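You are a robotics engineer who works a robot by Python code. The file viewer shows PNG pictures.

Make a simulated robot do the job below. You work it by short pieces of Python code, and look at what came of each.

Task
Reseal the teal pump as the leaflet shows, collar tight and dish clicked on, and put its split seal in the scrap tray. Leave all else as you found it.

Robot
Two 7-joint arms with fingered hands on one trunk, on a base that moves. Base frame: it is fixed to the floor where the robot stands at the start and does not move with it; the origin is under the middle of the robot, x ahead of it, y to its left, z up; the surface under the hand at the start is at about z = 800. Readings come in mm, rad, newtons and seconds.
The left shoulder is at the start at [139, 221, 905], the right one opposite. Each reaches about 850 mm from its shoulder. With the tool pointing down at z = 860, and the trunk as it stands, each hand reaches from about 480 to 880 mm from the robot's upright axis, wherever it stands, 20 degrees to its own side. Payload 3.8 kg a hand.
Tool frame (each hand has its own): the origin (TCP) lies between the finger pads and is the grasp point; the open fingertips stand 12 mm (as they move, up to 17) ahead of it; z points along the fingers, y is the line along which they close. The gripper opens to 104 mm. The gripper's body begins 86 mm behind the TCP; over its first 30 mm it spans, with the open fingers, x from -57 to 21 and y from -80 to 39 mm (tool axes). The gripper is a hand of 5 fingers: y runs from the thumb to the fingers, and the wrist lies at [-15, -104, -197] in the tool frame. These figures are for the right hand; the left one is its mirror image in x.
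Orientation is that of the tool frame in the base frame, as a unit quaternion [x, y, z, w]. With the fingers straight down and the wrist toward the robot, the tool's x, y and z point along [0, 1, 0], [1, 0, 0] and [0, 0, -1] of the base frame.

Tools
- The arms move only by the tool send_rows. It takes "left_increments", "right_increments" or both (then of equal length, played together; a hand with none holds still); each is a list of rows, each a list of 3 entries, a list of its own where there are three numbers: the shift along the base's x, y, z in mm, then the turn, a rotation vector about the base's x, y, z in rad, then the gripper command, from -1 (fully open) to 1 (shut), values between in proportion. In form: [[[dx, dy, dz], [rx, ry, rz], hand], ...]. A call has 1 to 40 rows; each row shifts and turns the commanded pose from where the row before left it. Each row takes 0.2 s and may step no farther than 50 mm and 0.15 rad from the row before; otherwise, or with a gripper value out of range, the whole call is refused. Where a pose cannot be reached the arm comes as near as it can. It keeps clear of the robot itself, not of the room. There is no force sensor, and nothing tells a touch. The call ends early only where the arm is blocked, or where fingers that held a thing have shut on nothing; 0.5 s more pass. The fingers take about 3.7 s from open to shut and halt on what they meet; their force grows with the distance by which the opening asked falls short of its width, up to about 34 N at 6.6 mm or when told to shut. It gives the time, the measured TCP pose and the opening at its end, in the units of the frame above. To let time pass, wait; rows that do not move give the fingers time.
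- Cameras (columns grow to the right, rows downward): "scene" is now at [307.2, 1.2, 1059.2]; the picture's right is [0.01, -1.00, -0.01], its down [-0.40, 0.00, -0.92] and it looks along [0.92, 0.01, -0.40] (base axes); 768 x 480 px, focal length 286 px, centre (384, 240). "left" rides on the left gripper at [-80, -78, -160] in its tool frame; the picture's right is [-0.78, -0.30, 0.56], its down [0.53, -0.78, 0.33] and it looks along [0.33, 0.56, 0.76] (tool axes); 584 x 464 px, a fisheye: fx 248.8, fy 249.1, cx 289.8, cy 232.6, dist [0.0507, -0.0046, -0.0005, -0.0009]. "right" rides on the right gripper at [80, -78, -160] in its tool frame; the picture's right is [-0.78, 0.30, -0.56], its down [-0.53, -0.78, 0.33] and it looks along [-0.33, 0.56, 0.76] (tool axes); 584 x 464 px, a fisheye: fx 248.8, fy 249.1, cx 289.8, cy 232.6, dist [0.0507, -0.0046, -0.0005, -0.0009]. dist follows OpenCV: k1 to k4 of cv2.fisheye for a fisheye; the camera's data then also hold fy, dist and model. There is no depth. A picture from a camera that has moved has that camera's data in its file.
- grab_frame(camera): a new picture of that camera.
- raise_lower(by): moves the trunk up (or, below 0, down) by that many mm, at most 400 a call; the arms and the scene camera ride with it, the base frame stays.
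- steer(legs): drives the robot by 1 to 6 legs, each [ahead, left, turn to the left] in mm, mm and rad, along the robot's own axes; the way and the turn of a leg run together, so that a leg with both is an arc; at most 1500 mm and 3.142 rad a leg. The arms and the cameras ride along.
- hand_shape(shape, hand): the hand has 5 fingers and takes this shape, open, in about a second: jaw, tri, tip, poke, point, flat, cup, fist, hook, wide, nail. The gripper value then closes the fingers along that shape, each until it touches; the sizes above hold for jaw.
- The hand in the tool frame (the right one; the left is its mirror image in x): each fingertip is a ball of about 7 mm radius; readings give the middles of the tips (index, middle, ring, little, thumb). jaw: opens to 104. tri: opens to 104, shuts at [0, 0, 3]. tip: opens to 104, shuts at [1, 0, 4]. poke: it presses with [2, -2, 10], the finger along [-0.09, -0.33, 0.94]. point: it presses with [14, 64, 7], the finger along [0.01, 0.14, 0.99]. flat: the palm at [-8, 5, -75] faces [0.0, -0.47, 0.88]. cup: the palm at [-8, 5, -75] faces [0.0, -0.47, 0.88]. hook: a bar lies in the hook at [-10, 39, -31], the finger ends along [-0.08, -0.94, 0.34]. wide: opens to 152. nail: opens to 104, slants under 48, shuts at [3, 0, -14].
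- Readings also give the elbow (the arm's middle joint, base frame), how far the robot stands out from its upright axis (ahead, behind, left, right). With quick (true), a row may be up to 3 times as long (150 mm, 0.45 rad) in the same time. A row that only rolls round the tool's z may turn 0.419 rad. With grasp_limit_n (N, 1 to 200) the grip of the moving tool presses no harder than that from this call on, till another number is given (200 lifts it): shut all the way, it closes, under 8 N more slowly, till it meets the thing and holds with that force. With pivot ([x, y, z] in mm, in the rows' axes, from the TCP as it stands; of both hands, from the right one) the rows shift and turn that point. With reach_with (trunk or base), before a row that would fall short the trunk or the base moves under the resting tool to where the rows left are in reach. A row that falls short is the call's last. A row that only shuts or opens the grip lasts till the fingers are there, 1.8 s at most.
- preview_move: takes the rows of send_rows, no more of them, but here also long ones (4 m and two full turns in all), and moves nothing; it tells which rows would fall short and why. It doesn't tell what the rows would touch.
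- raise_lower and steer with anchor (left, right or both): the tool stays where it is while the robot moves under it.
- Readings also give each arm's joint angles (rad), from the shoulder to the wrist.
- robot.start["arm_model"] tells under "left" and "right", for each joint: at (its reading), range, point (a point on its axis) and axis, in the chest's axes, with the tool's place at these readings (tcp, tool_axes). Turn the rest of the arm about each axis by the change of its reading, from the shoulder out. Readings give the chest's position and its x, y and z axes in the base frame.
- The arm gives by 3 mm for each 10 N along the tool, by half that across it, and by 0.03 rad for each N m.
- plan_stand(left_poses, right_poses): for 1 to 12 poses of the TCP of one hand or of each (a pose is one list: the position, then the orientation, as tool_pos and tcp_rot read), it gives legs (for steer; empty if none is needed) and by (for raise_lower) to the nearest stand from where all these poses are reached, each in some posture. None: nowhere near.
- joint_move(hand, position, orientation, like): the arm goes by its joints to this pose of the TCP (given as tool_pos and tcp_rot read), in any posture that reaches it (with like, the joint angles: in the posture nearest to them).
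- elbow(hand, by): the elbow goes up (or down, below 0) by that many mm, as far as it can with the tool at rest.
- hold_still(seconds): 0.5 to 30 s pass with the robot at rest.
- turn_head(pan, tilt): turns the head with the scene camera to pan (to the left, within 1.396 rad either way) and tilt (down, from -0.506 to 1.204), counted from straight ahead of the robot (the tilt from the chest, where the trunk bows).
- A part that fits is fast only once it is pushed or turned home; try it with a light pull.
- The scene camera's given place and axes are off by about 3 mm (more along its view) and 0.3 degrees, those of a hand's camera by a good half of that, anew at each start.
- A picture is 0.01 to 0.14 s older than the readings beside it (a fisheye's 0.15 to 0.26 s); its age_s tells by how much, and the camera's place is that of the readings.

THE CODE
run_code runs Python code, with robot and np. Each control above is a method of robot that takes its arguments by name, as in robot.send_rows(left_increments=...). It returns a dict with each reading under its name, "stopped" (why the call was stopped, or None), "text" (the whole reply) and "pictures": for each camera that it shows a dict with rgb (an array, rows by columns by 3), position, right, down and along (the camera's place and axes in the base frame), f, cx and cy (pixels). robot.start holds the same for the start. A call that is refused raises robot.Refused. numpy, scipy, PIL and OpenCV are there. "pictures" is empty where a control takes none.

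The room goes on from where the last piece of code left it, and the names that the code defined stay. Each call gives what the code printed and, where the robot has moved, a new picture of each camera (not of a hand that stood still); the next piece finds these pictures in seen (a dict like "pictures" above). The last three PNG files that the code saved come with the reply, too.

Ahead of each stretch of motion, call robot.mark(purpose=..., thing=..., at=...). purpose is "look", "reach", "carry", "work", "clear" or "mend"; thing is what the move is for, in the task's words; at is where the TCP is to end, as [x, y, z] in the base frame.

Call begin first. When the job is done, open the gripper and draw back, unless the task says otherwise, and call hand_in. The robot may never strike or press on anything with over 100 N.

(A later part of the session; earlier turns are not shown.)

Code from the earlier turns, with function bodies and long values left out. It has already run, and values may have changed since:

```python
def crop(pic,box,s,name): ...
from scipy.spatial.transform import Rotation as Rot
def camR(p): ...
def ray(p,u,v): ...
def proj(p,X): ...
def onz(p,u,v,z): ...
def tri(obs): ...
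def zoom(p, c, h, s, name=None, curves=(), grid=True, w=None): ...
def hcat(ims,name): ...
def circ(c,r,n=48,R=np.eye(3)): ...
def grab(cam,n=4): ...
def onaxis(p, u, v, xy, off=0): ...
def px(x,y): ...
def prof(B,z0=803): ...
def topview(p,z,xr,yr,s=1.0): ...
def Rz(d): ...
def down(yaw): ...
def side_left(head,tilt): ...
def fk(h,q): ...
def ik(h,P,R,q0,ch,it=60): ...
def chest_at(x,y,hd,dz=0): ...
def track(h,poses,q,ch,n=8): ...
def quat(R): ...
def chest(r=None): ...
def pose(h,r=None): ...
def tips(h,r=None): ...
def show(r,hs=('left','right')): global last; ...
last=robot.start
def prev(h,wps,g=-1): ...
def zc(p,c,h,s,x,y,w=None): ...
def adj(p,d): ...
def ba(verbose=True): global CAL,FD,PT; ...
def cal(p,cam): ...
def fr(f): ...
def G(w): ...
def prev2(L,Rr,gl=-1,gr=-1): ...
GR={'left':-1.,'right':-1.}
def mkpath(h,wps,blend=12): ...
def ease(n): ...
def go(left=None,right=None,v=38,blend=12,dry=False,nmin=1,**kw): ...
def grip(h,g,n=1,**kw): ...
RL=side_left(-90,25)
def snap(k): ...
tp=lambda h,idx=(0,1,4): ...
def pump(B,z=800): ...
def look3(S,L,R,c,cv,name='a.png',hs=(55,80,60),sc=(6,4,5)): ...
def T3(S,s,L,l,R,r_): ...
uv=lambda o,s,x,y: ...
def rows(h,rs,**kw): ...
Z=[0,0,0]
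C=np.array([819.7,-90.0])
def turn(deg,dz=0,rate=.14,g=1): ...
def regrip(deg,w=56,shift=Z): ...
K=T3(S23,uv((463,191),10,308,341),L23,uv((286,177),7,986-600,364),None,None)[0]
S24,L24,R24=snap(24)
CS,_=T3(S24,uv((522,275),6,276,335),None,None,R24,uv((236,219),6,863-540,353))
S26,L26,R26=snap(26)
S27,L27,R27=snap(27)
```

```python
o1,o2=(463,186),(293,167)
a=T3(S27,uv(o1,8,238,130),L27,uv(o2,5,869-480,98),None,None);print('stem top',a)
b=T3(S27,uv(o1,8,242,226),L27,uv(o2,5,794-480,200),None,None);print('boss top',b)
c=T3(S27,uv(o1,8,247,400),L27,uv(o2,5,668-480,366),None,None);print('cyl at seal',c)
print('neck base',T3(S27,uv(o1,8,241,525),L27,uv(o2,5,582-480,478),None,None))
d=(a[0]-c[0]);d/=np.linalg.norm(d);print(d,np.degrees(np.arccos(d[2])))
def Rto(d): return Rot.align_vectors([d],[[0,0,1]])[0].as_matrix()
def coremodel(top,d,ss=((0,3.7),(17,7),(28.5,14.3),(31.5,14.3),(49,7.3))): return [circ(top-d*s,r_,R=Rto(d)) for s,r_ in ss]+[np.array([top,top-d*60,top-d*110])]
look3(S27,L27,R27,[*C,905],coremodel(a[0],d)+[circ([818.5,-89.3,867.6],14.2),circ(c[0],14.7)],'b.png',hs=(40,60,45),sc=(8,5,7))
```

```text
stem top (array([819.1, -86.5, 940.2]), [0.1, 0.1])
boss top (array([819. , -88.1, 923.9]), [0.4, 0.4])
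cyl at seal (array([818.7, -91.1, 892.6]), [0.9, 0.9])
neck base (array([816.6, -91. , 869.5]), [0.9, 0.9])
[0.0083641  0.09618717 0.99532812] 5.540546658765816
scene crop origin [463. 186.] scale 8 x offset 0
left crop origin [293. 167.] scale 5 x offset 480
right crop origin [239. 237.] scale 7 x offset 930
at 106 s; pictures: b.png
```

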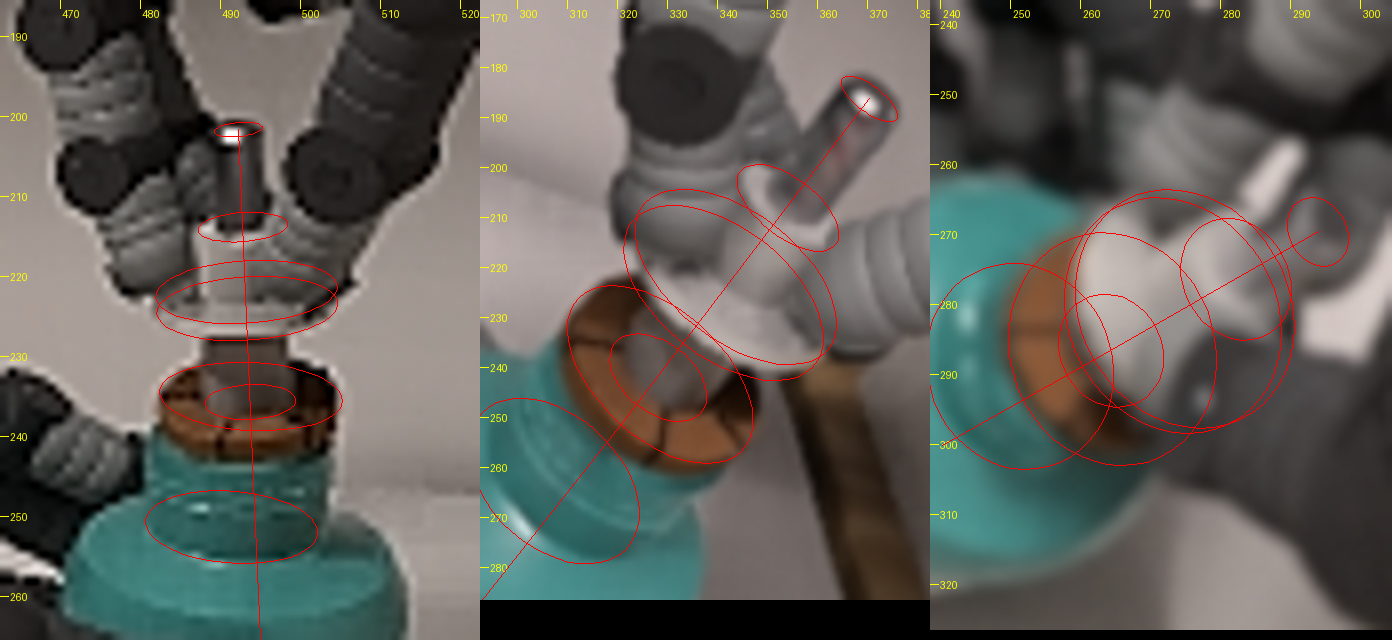

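```python
robot.mark(purpose="work",thing="pump core",at=[819,-91,965])
# righting about the seal: TCP moves -2.9 in y; plus 1.5 back to the neck's axis
rows('right',[([-.3,-.5,2],[.031,-.002,0],1),([-.3,-.5,4],[.031,-.002,0],1),([-.2,-.4,6],[.031,-.002,0],1)]+[([0,0,d],Z,1) for d in (8,9,8,5)])
S28,L28,R28=snap(28)
look3(S28,L28,None,[*C,925],[np.array([[818.5,-89.3,870],[818.5,-89.3,1000]])],'b.png',hs=(55,90,45),sc=(8,5,7))
```

```text
t 107.7 stopped: None | chest [245.6, -1.7, 924.0] base [143.5, 5.9, -0.07]
left [818.3 -87.4 846.8] z [ 0.003 -0.905 -0.425] yaw 0.0 w 41.3 jaw q [2.286, 0.726, -1.824, 1.787, 0.962, -0.304, 2.105] elbow [537.4, 371.9, 952.2]
   tips [[-6.3, 32.3, 3.9], [10.1, 32.8, 4.5], [26.9, 30.1, 0.3], [42.5, 27.6, -12.3], [-0.1, -31.8, 3.1]]
right [818.5 -91.  965.1] z [ 0.005  0.096 -0.995] yaw 35.0 w 10.8 tri q [2.417, 0.513, -1.382, 1.246, 1.754, -1.307, 0.154] elbow [504.5, -359.6, 1005.8]
   tips [[9.1, 11.6, 4.4], [-8.6, 10.2, 2.0], [-24.8, -5.2, -64.5], [-37.5, -4.9, -71.5], [-0.3, -9.3, 1.7]]
["right joints allow a turn about the tool's z of: [1.92, -0.873]"]
scene crop origin [453. 157.] scale 8 x offset 0
left crop origin [291. 115.] scale 5 x offset 656
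at 108 s; pictures: scene, right, b.png
```

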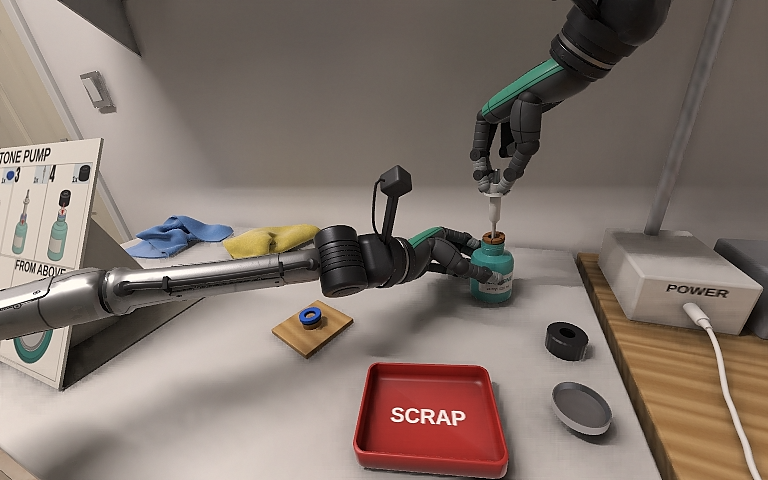

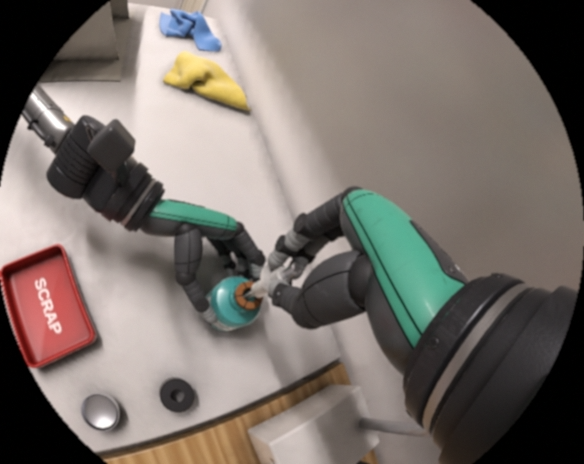

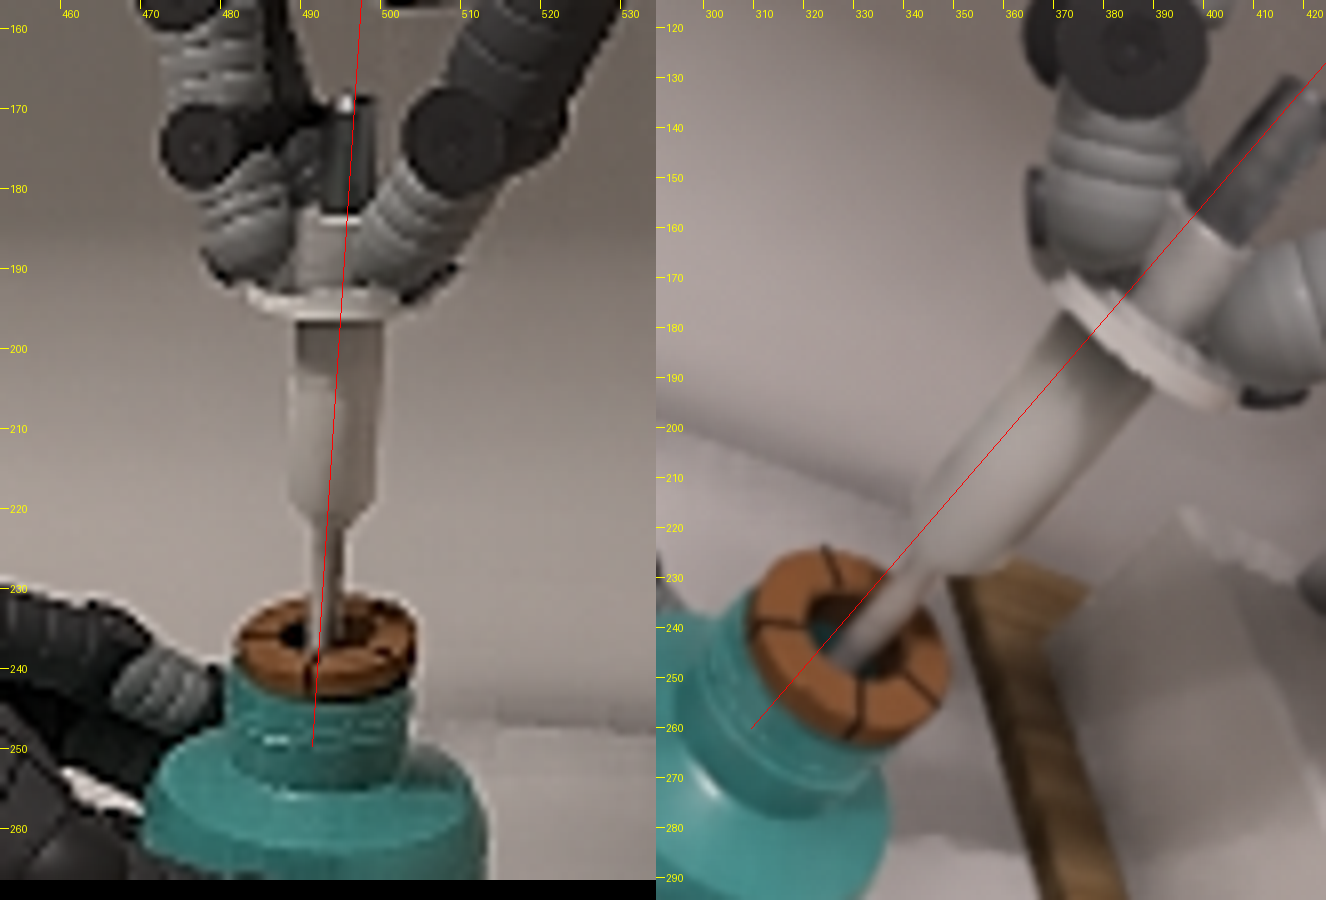

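```python
robot.mark(purpose="work",thing="pump core",at=[819,-91,1003])
rows('right',[([.2,0,d],Z,1) for d in (6,10,10,8,4)])
S29,L29,R29=snap(29)
look3(S29,L29,None,[*C,945],[np.array([[818.5,-89.3,870],[818.5,-89.3,930],[818.5,-89.3,980],[818.5,-89.3,1030]])],'b.png',hs=(70,115,45),sc=(7,4,7))
```

```text
t 109.1 stopped: None | chest [244.9, -1.7, 923.2] base [143.5, 5.9, -0.07]
left [818.6 -87.5 847.1] z [ 0.002 -0.905 -0.425] yaw -0.1 w 41.5 jaw q [2.288, 0.728, -1.822, 1.787, 0.962, -0.304, 2.103] elbow [541.1, 372.7, 957.4]
   tips [[-4.9, 32.5, 4.0], [10.6, 32.5, 3.6], [26.7, 29.3, 0.8], [42.5, 27.6, -12.3], [-0.8, -32.1, 3.7]]
right [ 819.9  -91.8 1004.7] z [ 0.005  0.096 -0.995] yaw 34.9 w 10.8 tri q [2.491, 0.447, -1.381, 1.112, 1.798, -1.37, 0.108] elbow [506.0, -342.6, 1025.5]
   tips [[9.1, 11.6, 4.4], [-8.6, 10.2, 2.0], [-24.8, -5.2, -64.5], [-37.5, -4.9, -71.5], [0.0, -9.7, 1.8]]
["right joints allow a turn about the tool's z of: [1.745, -0.698]"]
scene crop origin [443. 127.] scale 7 x offset 0
left crop origin [293.  66.] scale 4 x offset 728
at 109 s; pictures: scene, right, b.png
```

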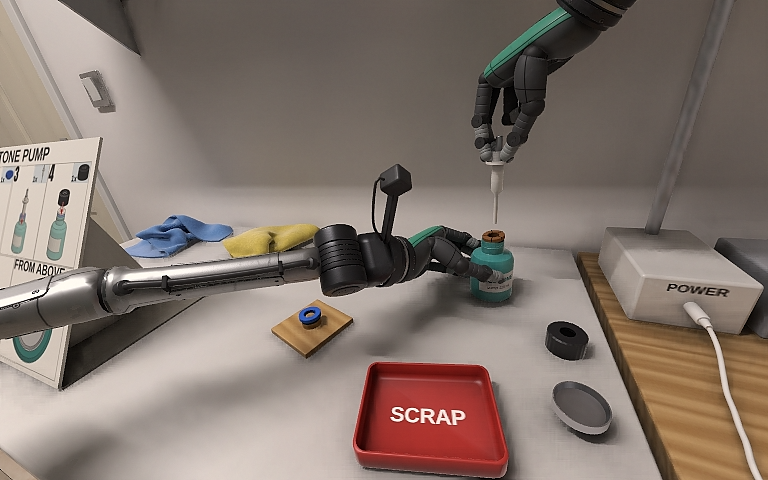

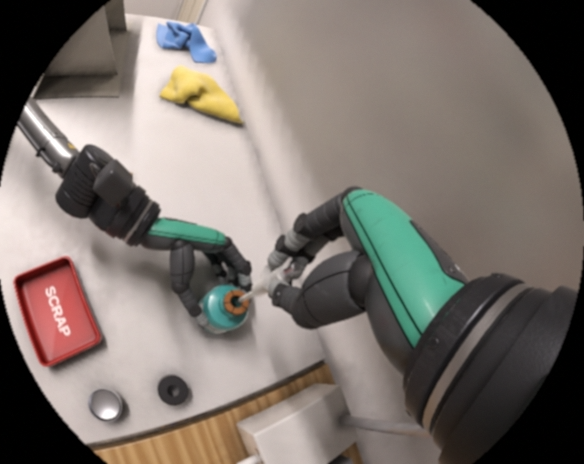

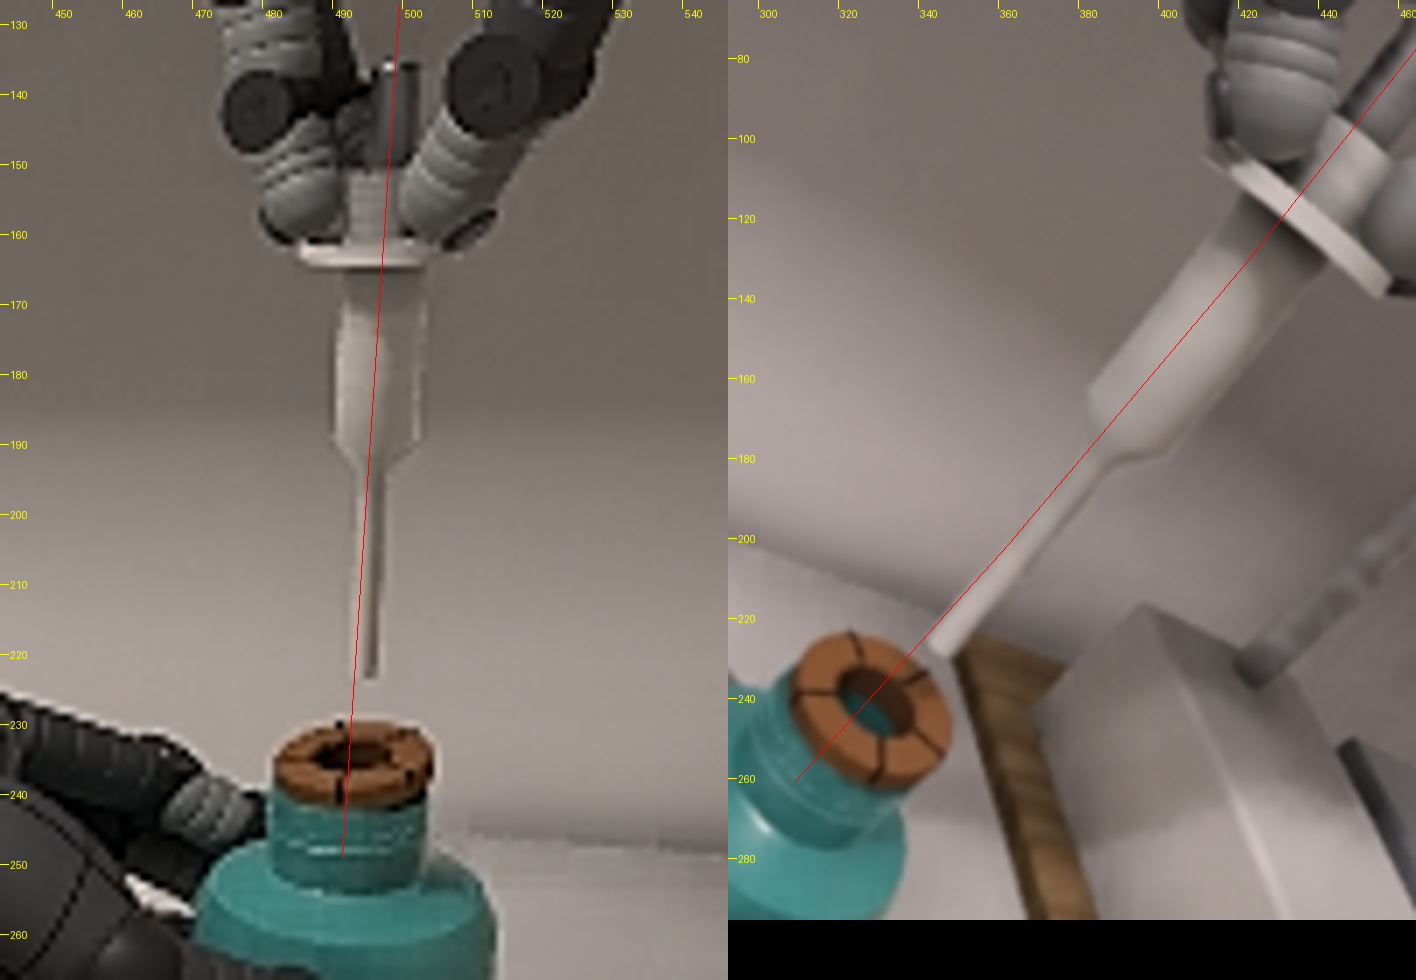

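```python
o1,o2=(443,127),(293,66)
tip=T3(S29,uv(o1,7,365,676),L29,uv(o2,4,940-728,648),None,None);fl=T3(S29,uv(o1,7,385,258),L29,uv(o2,4,1293-728,224),None,None)
core_pose=pose('right');P,RC=core_pose
print('tip',tip,RC.T@(tip[0]-P),'flange',fl,RC.T@(fl[0]-P))
print('old seal',T3(S29,uv(o1,7,354,753),L29,uv(o2,4,877-728,700),None,None))
robot.mark(purpose="clear",thing="teal pump's bottle",at=[818,-20,880])
rows('left',[([0,0,-1],Z,1),(Z,Z,G(82))])
robot.mark(purpose="reach",thing="split seal",at=[818,-89,935])
kw=dict(left=[((818,-25,877),RL),((812,-45,965),Rot.from_matrix([RL,down(-70)]).mean(weights=[.35,.65]).as_matrix()),((818.5,-89,940),down(-70))],right=[((790,-125,1005),RC),((715,-220,990),RC),((715,-220,990),RC)])
ch=chest()
for o in track('left',[w[:2] for w in kw['left']],last['left_joint angles'],ch):print(*o)
go(**kw,dry=True)
```

```text
tip (array([816.1, -90.5, 909.8]), [0.1, 0.1]) [-3.97282981 -8.0190429  94.56242158] flange (array([817. , -89.3, 988.3]), [0.2, 0.2]) [ 2.45629177 -1.92328522 16.54954998]
old seal (array([818.2, -90.3, 893.4]), [0.6, 0.6])
t 111.0 stopped: None | chest [244.8, -1.7, 923.2] base [143.5, 5.9, -0.07]
left [819. -89. 846.] z [ 0.003 -0.906 -0.424] yaw 0.1 w 79.2 jaw q [2.283, 0.728, -1.82, 1.789, 0.956, -0.305, 2.108] elbow [541.0, 372.8, 950.3]
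   tips [[-6.1, 47.7, 3.5], [10.8, 48.4, 4.6], [26.8, 47.9, 0.1], [42.7, 46.5, -14.4], [0.5, -49.5, 3.0]]
right [ 819.8  -91.8 1004.6] z [ 0.005  0.096 -0.995] yaw 34.9 w 10.8 tri q [2.491, 0.449, -1.381, 1.112, 1.798, -1.37, 0.108] elbow [506.0, -342.6, 1025.5]
   tips [[9.1, 11.6, 4.4], [-8.6, 10.2, 2.0], [-24.8, -5.2, -64.5], [-37.5, -4.9, -71.5], [-0.8, -10.1, 2.1]]
["left joints allow a turn about the tool's z of: [2.443, -2.443]"]
[ 2.56  0.85 -2.07  1.84  1.51 -0.18  1.67] 0.1 [500. 406. 997.] [714. 160. 947.]
[ 2.46  0.48 -1.55  1.17  2.17 -1.11  0.02] 0.1 [ 552.  308. 1013.] [ 786.  107. 1128.]
[ 2.47  0.16 -1.57  0.86  2.1  -1.3  -0.41] 0.0 [ 563.  217. 1025.] [ 797.   14. 1137.]
17 rows every row is in reach
left fingertips at the last pose, as now bent (base frame): [[826.0, -135.0, 936.0], [843.0, -130.0, 936.0], [857.0, -124.0, 940.0], [872.0, -117.0, 954.0], [799.0, -42.0, 937.0]]
right fingertips at the last pose, as now bent (base frame): [[719.0, -205.0, 985.0], [728.0, -221.0, 987.0], [724.0, -249.0, 1051.0], [731.0, -260.0, 1056.0], [705.0, -226.0, 986.0]]
at 111 s; pictures: scene, left
```

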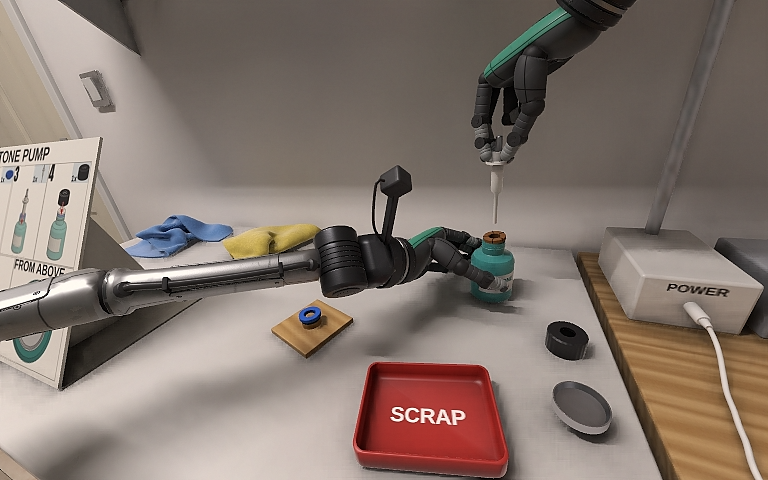

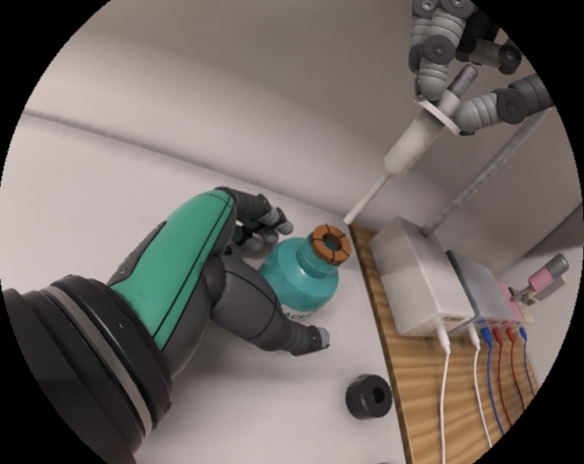

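```python
S30,L30,R30=snap(30)
go(**kw,blend=8)
show(robot.hand_shape(shape='tri',hand='left'),['left']);GR['left']=-1
S31,L31,R31=snap(31)
look3(S30,L30,R30,[*C,885],[],'a.png',hs=(30,45,30),sc=(10,7,10))
look3(S31,L31,R31,[*C,885],[],'b.png',hs=(30,40,30),sc=(10,8,10))
```

```text
t 114.9 stopped: None | chest [245.1, -1.4, 921.6] base [143.5, 5.9, -0.07]
left [813.7 -88.  939.2] z [ 0.    -0.002 -1.   ] yaw -70.0 w 79.1 jaw q [2.463, 0.185, -1.531, 0.894, 2.065, -1.307, -0.382] elbow [563.3, 223.7, 1022.2]
   tips [[-6.1, 47.7, 3.5], [11.3, 48.2, 3.3], [26.8, 47.9, 0.1], [42.9, 49.5, -15.4], [0.5, -49.5, 3.0]]
right [ 714.8 -218.5  988.7] z [ 0.003  0.097 -0.995] yaw 35.0 w 10.8 tri q [2.496, 0.984, -1.328, 1.625, 1.901, -1.445, 0.117] elbow [415.1, -462.6, 993.3]
   tips [[9.1, 11.6, 4.4], [-8.6, 10.2, 2.0], [-24.8, -5.2, -64.5], [-37.5, -4.9, -71.5], [-0.8, -10.1, 2.1]]
["left joints allow a turn about the tool's z of: [0.349, -1.92]", "right joints allow a turn about the tool's z of: [1.92, -1.396]"]
t 115.8 stopped: None | chest [245.0, -1.5, 921.6] base [143.5, 5.9, -0.07]
left [813.6 -88.  939.2] z [ 0.    -0.002 -1.   ] yaw -69.9 w 101.8 tri q [2.463, 0.185, -1.531, 0.895, 2.065, -1.306, -0.38] elbow [563.3, 222.2, 1022.3]
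   tips [[-7.8, 56.8, 2.8], [9.4, 59.1, 4.3], [25.0, -6.3, -51.3], [36.7, -8.9, -57.1], [0.2, -59.6, 1.7]]
scene crop origin [471. 209.] scale 10 x offset 0
left crop origin [289. 198.] scale 7 x offset 440
right crop origin [211. 273.] scale 10 x offset 902
scene crop origin [471. 207.] scale 10 x offset 0
left crop origin [291. 246.] scale 8 x offset 440
right crop origin [231. 156.] scale 10 x offset 920
at 116 s; pictures: scene, right, left, a.png, b.png
```

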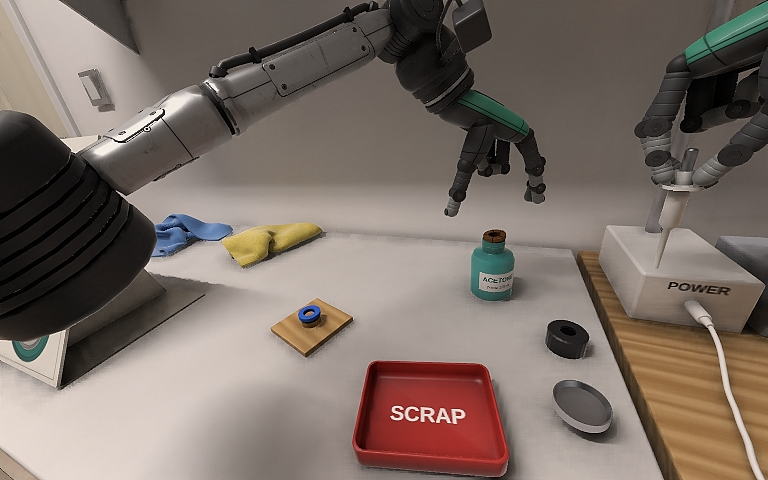

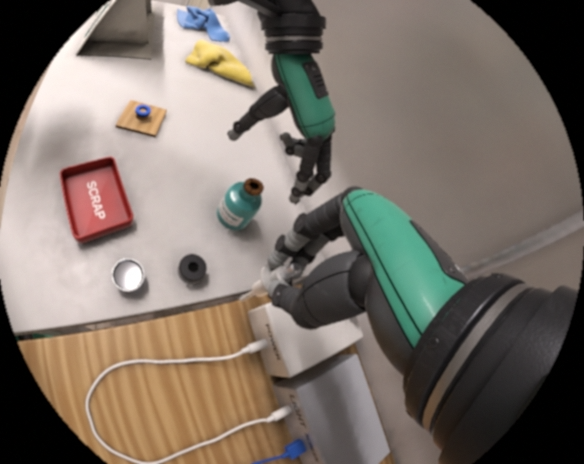

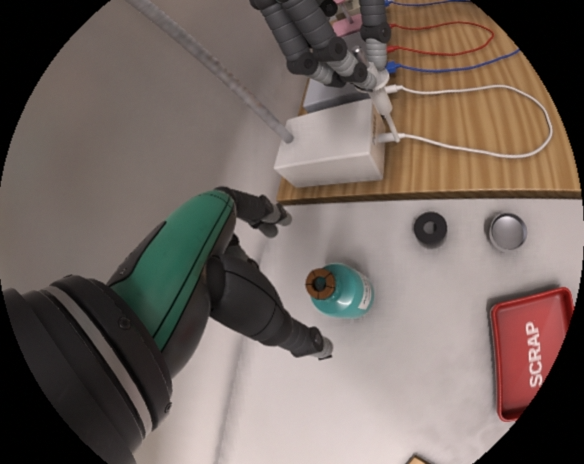

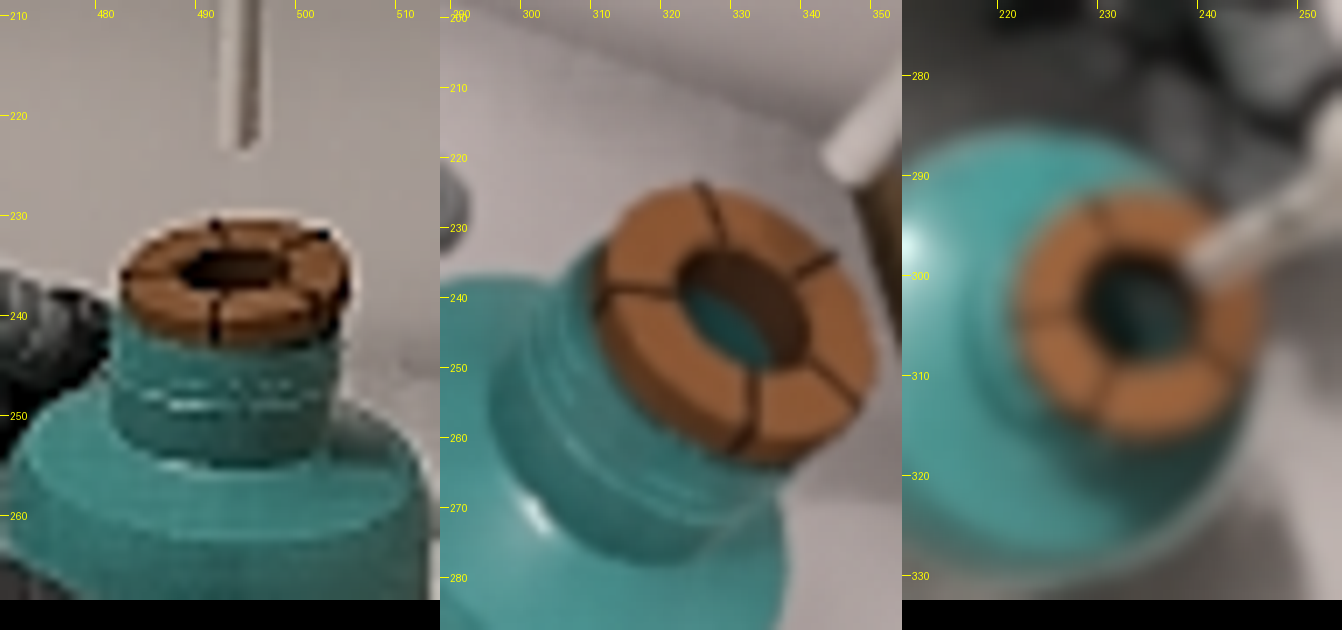

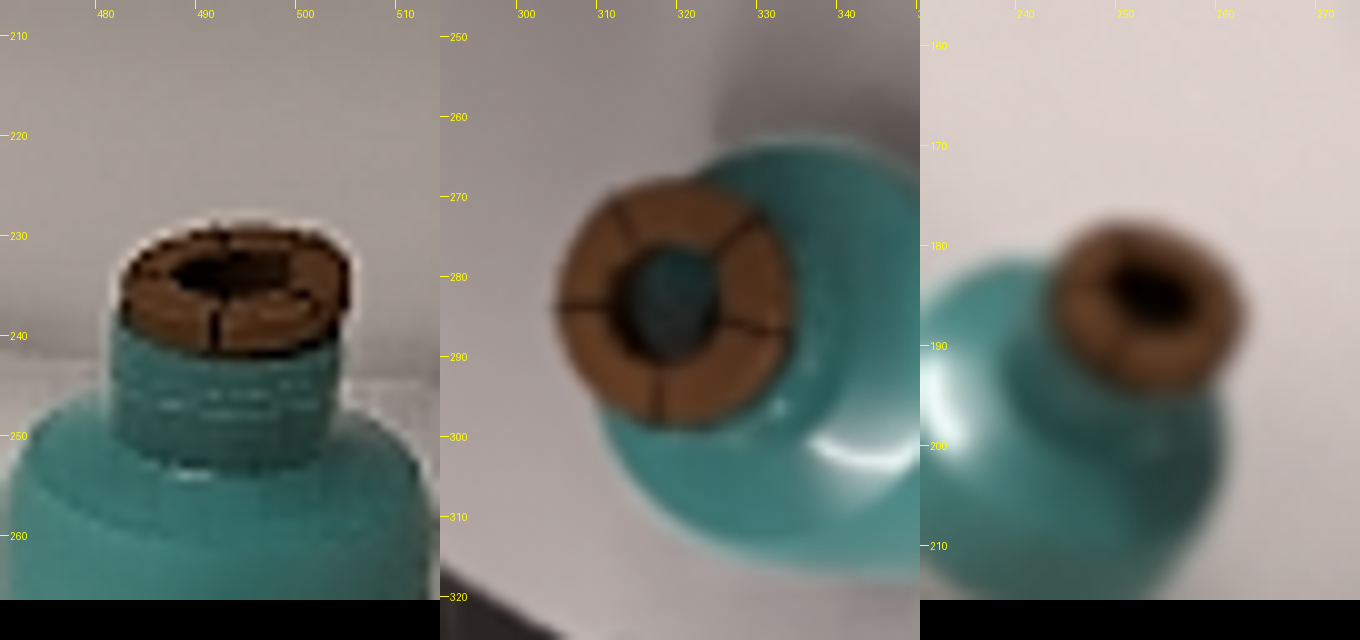

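```python
ob=[(cal(S30,'scene'),*uv((471,209),10,236,269)),(cal(L30,'left'),*uv((289,198),7,742-440,309)),(cal(R30,'right'),*uv((211,273),10,1141-902,309)),(cal(S31,'scene'),*uv((471,207),10,236,273)),(cal(L31,'left'),*uv((291,246),8,666-440,304)),(cal(R31,'right'),*uv((231,156),10,1153-920,295))]
OS,e=tri(ob);print(OS,e,tri(ob[3:]))
robot.mark(purpose="reach",thing="split seal",at=[OS[0],OS[1],OS[2]+2])
go(left=[((OS[0]-.4,OS[1]+1,OS[2]+10),down(-70),G(46))],v=8)
S32,L32,R32=snap(32)
look3(S32,L32,R32,OS,[circ(OS,14.7)]+tp('left'),'b.png',hs=(45,60,40),sc=(7,5,8))
```

```text
[817.9 -91.5 891.2] [0.3, 1.9, 1.2, 0.3, 0.9, 0.6] (array([818.8, -91.4, 890.3]), [0.4, 0.3, 0.5])
t 117.7 stopped: None | chest [244.1, -1.1, 922.2] base [143.5, 5.9, -0.07]
left [819.2 -90.1 902.9] z [ 0.    -0.002 -1.   ] yaw -69.9 w 42.3 tri q [2.414, 0.218, -1.574, 0.974, 2.059, -1.223, -0.374] elbow [570.5, 233.1, 1010.1]
   tips [[-8.3, 28.9, 4.1], [9.1, 28.8, 3.8], [24.9, -7.0, -56.0], [35.6, -7.4, -61.9], [-0.1, -24.3, 2.1]]
["left joints allow a turn about the tool's z of: [0.349, -2.094]"]
scene crop origin [461. 190.] scale 7 x offset 0
left crop origin [258. 219.] scale 5 x offset 462
right crop origin [224. 145.] scale 8 x offset 912
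at 118 s; pictures: scene, left, b.png
```

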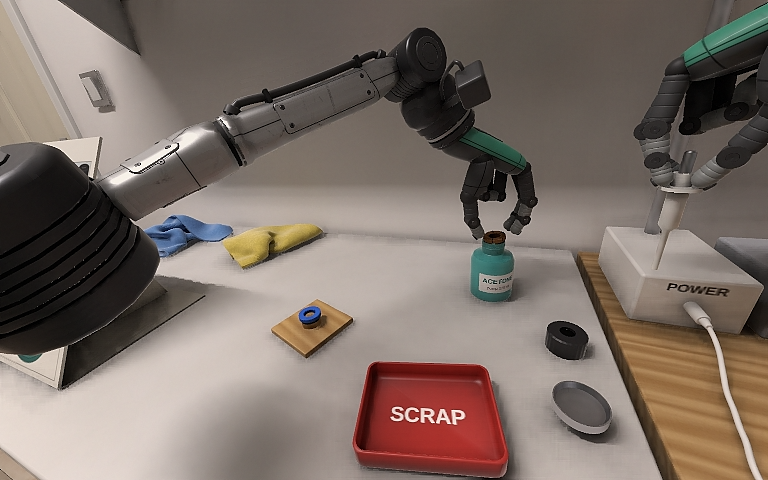

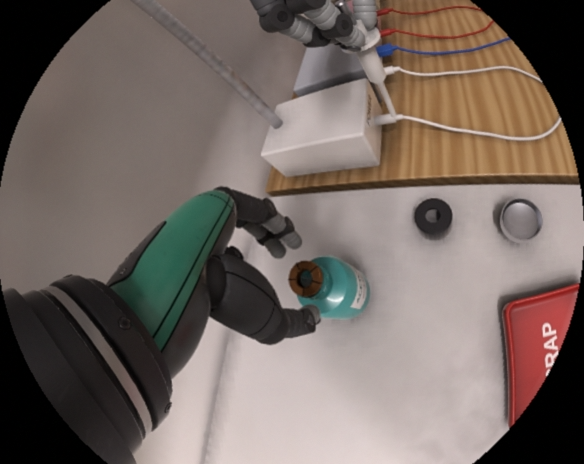

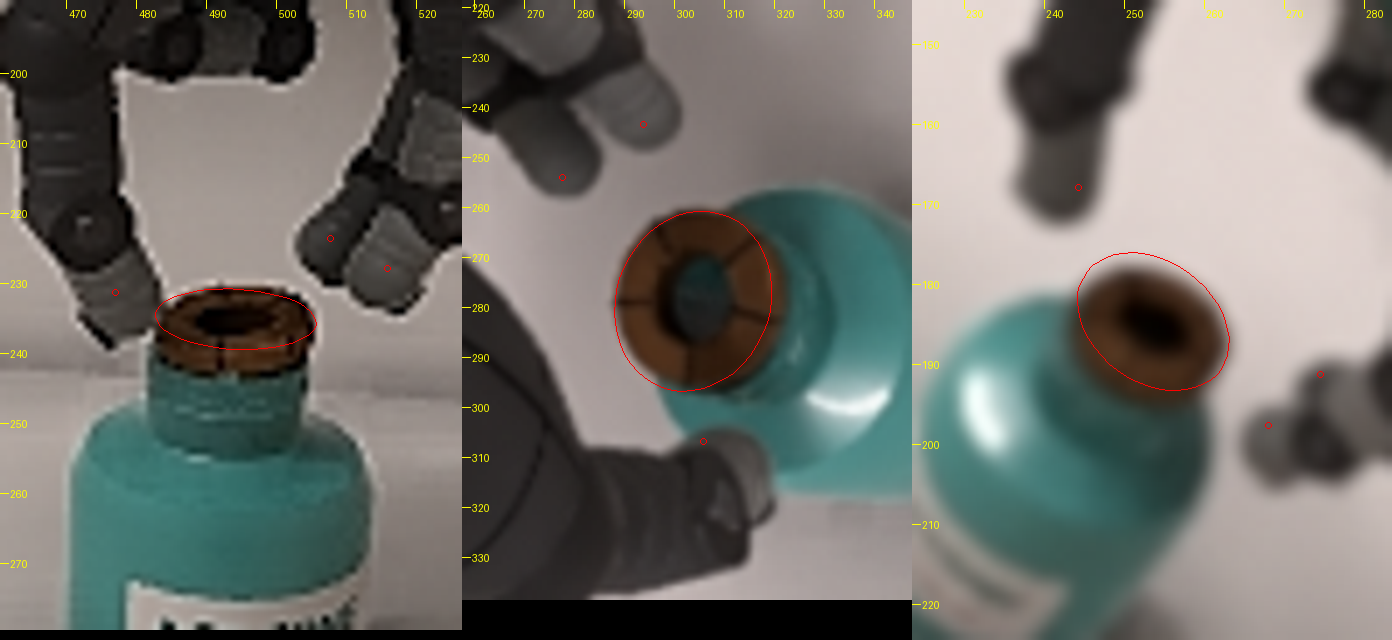

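```python
rows('left',[([-.4,-.1,-4.5],Z,G(46)),([-.3,0,-3.5],Z,G(42)),([0,0,-1.7],Z,G(42)),([0,0,-.5],Z,G(42))])
print(tips('left').round(1))
if abs(pose('left')[0][2]-892)<1.3:
    grip('left',1,grasp_limit_n=8)
S33,L33,R33=snap(33)
look3(S33,L33,R33,OS,tp('left'),'b.png',hs=(35,50,30),sc=(9,6,10))
```

```text
t 118.8 stopped: None | chest [244.1, -1.0, 922.2] base [143.5, 5.9, -0.07]
left [818.8 -90.3 891.4] z [ 0.    -0.002 -1.   ] yaw -69.9 w 42.4 tri q [2.398, 0.23, -1.576, 1.002, 2.046, -1.204, -0.367] elbow [573.6, 232.3, 1004.2]
   tips [[-9.2, 27.1, 4.1], [10.2, 27.8, 4.5], [24.9, -7.0, -55.0], [35.6, -7.4, -61.9], [-0.2, -28.2, 2.4]]
right [ 714.8 -218.6  988.8] z [ 0.004  0.099 -0.995] yaw 34.9 w 10.8 tri q [2.494, 0.984, -1.33, 1.627, 1.899, -1.443, 0.117] elbow [412.4, -460.4, 989.9]
   tips [[9.1, 11.6, 4.4], [-8.6, 10.2, 2.0], [-24.8, -5.2, -64.5], [-37.5, -4.9, -71.5], [-0.8, -10.1, 2.1]]
["left joints allow a turn about the tool's z of: [0.524, -1.92]"]
[[ 819.5 -118.9  887.4]
 [ 838.  -112.9  887. ]
 [ 839.7  -75.   946.4]
 [ 849.7  -71.   953.3]
 [ 808.9  -63.9  888.9]]
t 120.5 stopped: None | chest [244.0, -1.0, 922.2] base [143.5, 5.9, -0.07]
left [818.7 -90.4 891.8] z [ 0.    -0.002 -1.   ] yaw -69.9 w 20.2 tri q [2.398, 0.23, -1.576, 1.0, 2.046, -1.204, -0.367] elbow [573.6, 232.3, 1004.2]
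   tips [[-9.1, 15.7, 3.5], [8.8, 16.4, 4.4], [25.1, -6.6, -59.7], [36.0, -7.9, -66.4], [0.0, -21.8, 3.1]]
["left joints allow a turn about the tool's z of: [0.524, -1.92]"]
scene crop origin [468. 200.] scale 9 x offset 0
left crop origin [259. 228.] scale 6 x offset 468
right crop origin [232. 155.] scale 10 x offset 912
at 121 s; pictures: scene, left, b.png
```

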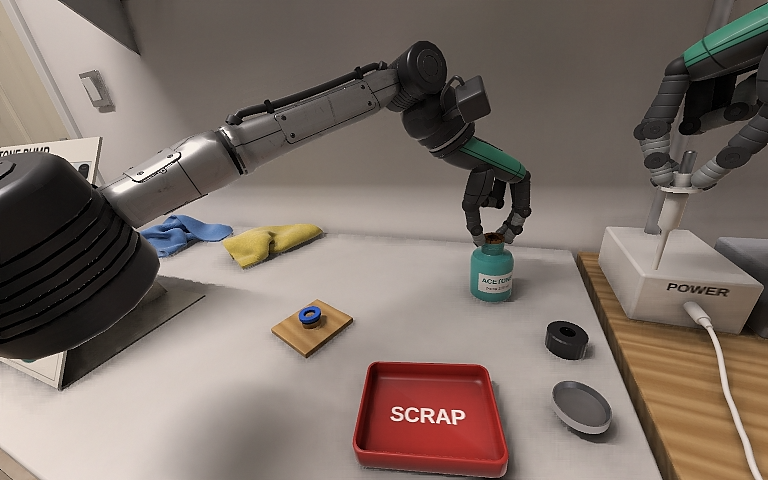

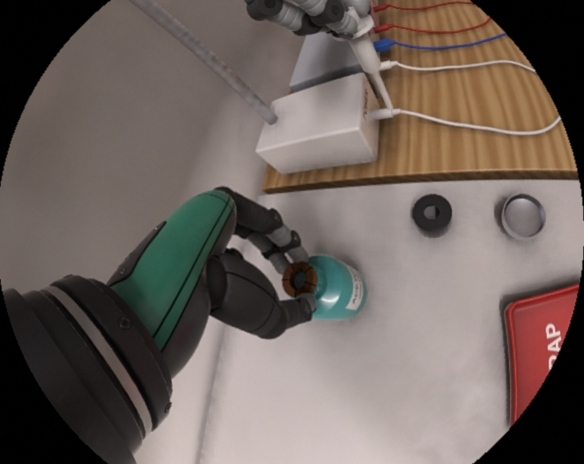

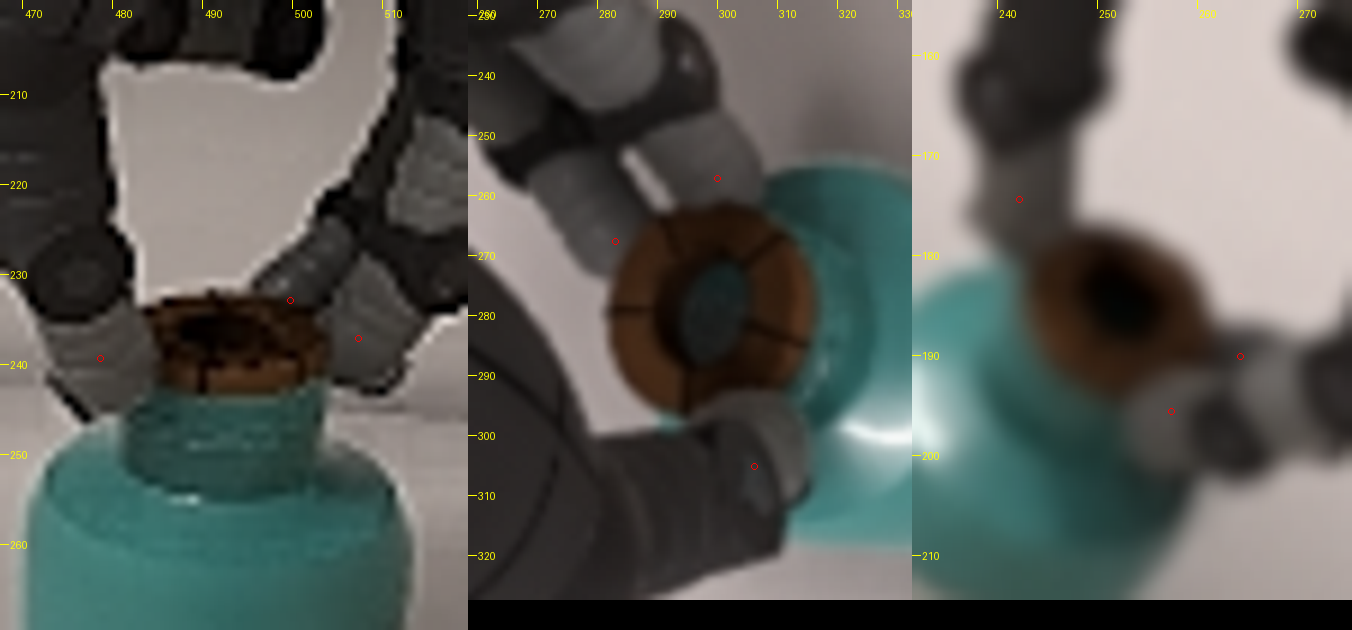

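```python
old_grasp=pose('left')
robot.mark(purpose="carry",thing="split seal",at=[819,-90,913])
rows('left',[([0,0,d],Z,1) for d in (2,3,5,6,5)])
S34,L34,R34=snap(34)
look3(S34,L34,R34,OS+[0,0,5],[],'b.png',hs=(35,50,30),sc=(9,6,10))
```

```text
t 121.9 stopped: None | chest [244.1, -1.0, 922.2] base [143.5, 5.9, -0.07]
left [819.6 -90.6 913.5] z [ 0.    -0.002 -1.   ] yaw -70.0 w 21.9 tri q [2.421, 0.201, -1.552, 0.941, 2.053, -1.251, -0.379] elbow [570.3, 228.1, 1010.5]
   tips [[-9.1, 15.7, 3.5], [8.8, 16.4, 4.4], [24.8, -3.5, -65.0], [37.4, -6.1, -70.5], [0.0, -21.8, 3.1]]
right [ 714.8 -218.6  988.9] z [ 0.004  0.099 -0.995] yaw 34.9 w 10.8 tri q [2.494, 0.984, -1.33, 1.627, 1.899, -1.443, 0.117] elbow [412.9, -463.1, 991.7]
   tips [[9.1, 11.6, 4.4], [-8.6, 10.2, 2.0], [-24.8, -5.2, -64.5], [-37.5, -4.9, -71.5], [-0.8, -10.1, 2.1]]
["left joints allow a turn about the tool's z of: [0.349, -2.094]"]
scene crop origin [468. 197.] scale 9 x offset 0
left crop origin [268. 230.] scale 6 x offset 468
right crop origin [233. 153.] scale 10 x offset 912
at 122 s; pictures: scene, left, b.png
```

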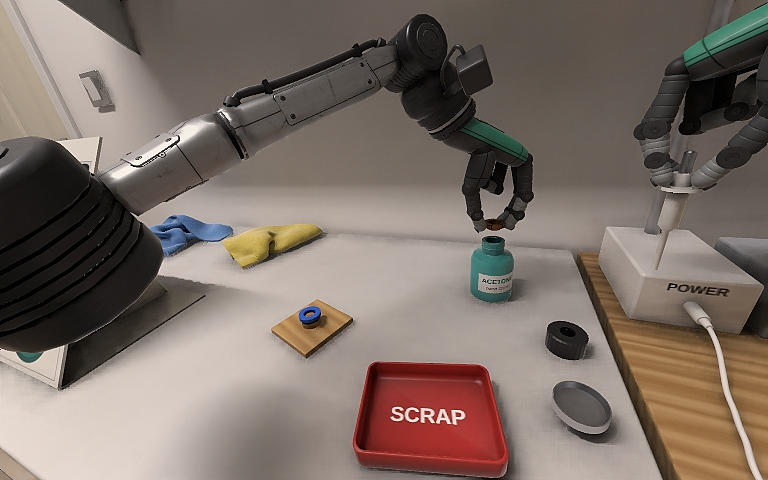

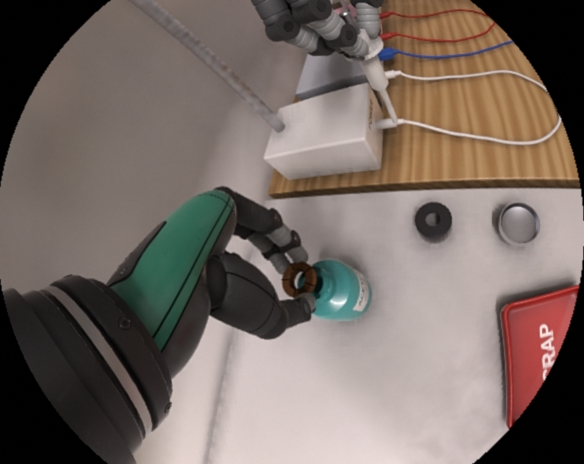

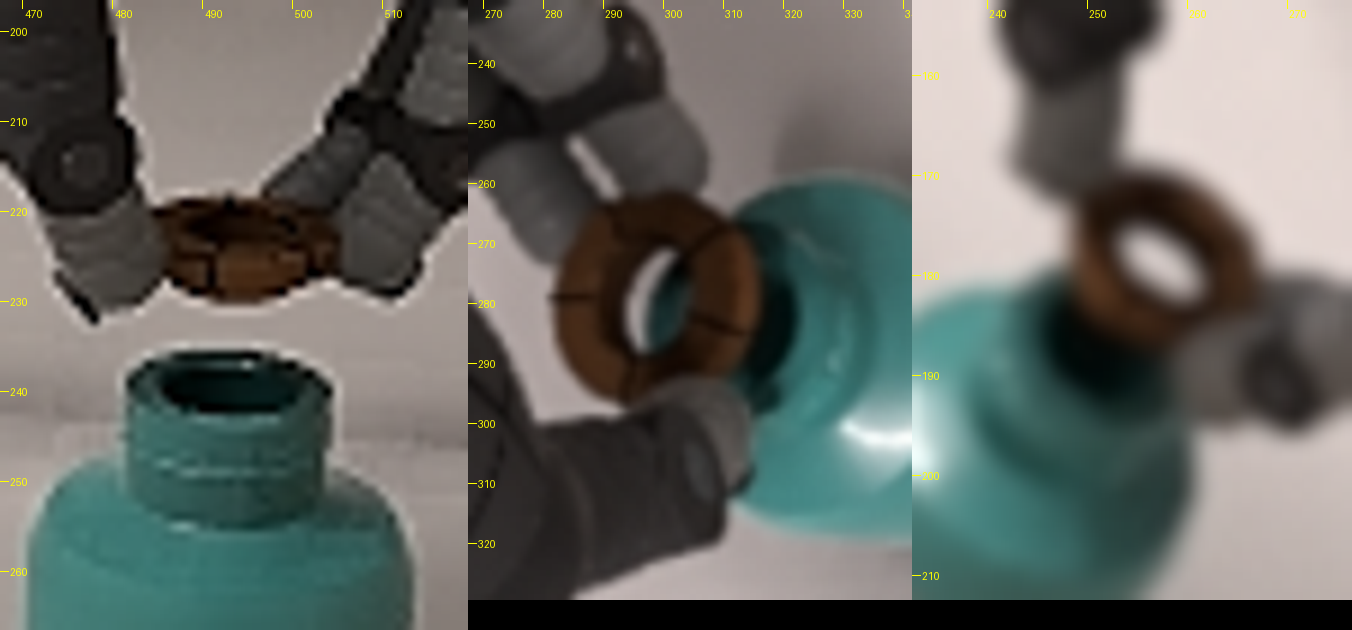

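```python
robot.mark(purpose="carry",thing="split seal",at=[622,6,818])
kw=dict(left=[((780,-70,920),down(-72)),((630,3,875),down(-80)),((622,6,822),down(-80))])
ch=chest()
for o in track('left',[w[:2] for w in kw['left']]+[((740,160,826),down(-70))],last['left_joint angles'],ch):print(*o)
go(**kw,dry=True,blend=8);go(**kw,blend=8,v=32)
S35,L35,R35=snap(35)
look3(S35,L35,R35,pose('left')[0],[],'a.png',hs=(70,100,60),sc=(5,3,5))
look3(S35,L35,R35,[*C,880],[],'b.png',hs=(30,30,30),sc=(10,10,10))
```

```text
[ 2.45  0.36 -1.54  1.2   2.06 -1.24 -0.3 ] 0.1 [ 560.  273. 1016.] [ 762.   34. 1117.]
[ 2.46  0.85 -1.52  1.99  2.06 -1.14 -0.15] 0.0 [504. 403. 992.] [ 627.  108. 1072.]
[ 2.4   0.91 -1.58  2.1   1.97 -1.04 -0.13] 0.1 [500. 415. 973.] [ 619.  111. 1019.]
[ 2.34  1.11 -1.59  1.75  2.05 -1.21 -0.51] 0.0 [461. 455. 948.] [ 718.  263. 1023.]
10 rows every row is in reach
left fingertips at the last pose, as now bent (base frame): [[615.0, -11.0, 818.0], [633.0, -8.0, 818.0], [645.0, 14.0, 887.0], [657.0, 18.0, 893.0], [618.0, 27.0, 819.0]]
t 124.5 stopped: None | chest [246.0, -1.7, 921.0] base [143.5, 5.9, -0.07]
left [622.1   5.6 822.7] z [ 0.002  0.    -1.   ] yaw -79.9 w 21.9 tri q [2.419, 0.904, -1.595, 2.11, 1.972, -1.038, -0.122] elbow [501.8, 414.0, 975.6]
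   tips [[-9.1, 15.7, 3.5], [8.8, 15.9, 2.7], [24.8, -3.5, -65.0], [37.4, -6.1, -70.5], [-0.1, -21.2, 3.0]]
["left joints allow a turn about the tool's z of: [2.793, -3.316]"]
scene crop origin [376. 325.] scale 5 x offset 0
left crop origin [219. 179.] scale 3 x offset 520
right crop origin [ 50. 131.] scale 5 x offset 970
scene crop origin [471. 210.] scale 10 x offset 0
left crop origin [106. 212.] scale 10 x offset 440
right crop origin [229. 158.] scale 10 x offset 880
at 125 s; pictures: scene, left, a.png, b.png
```

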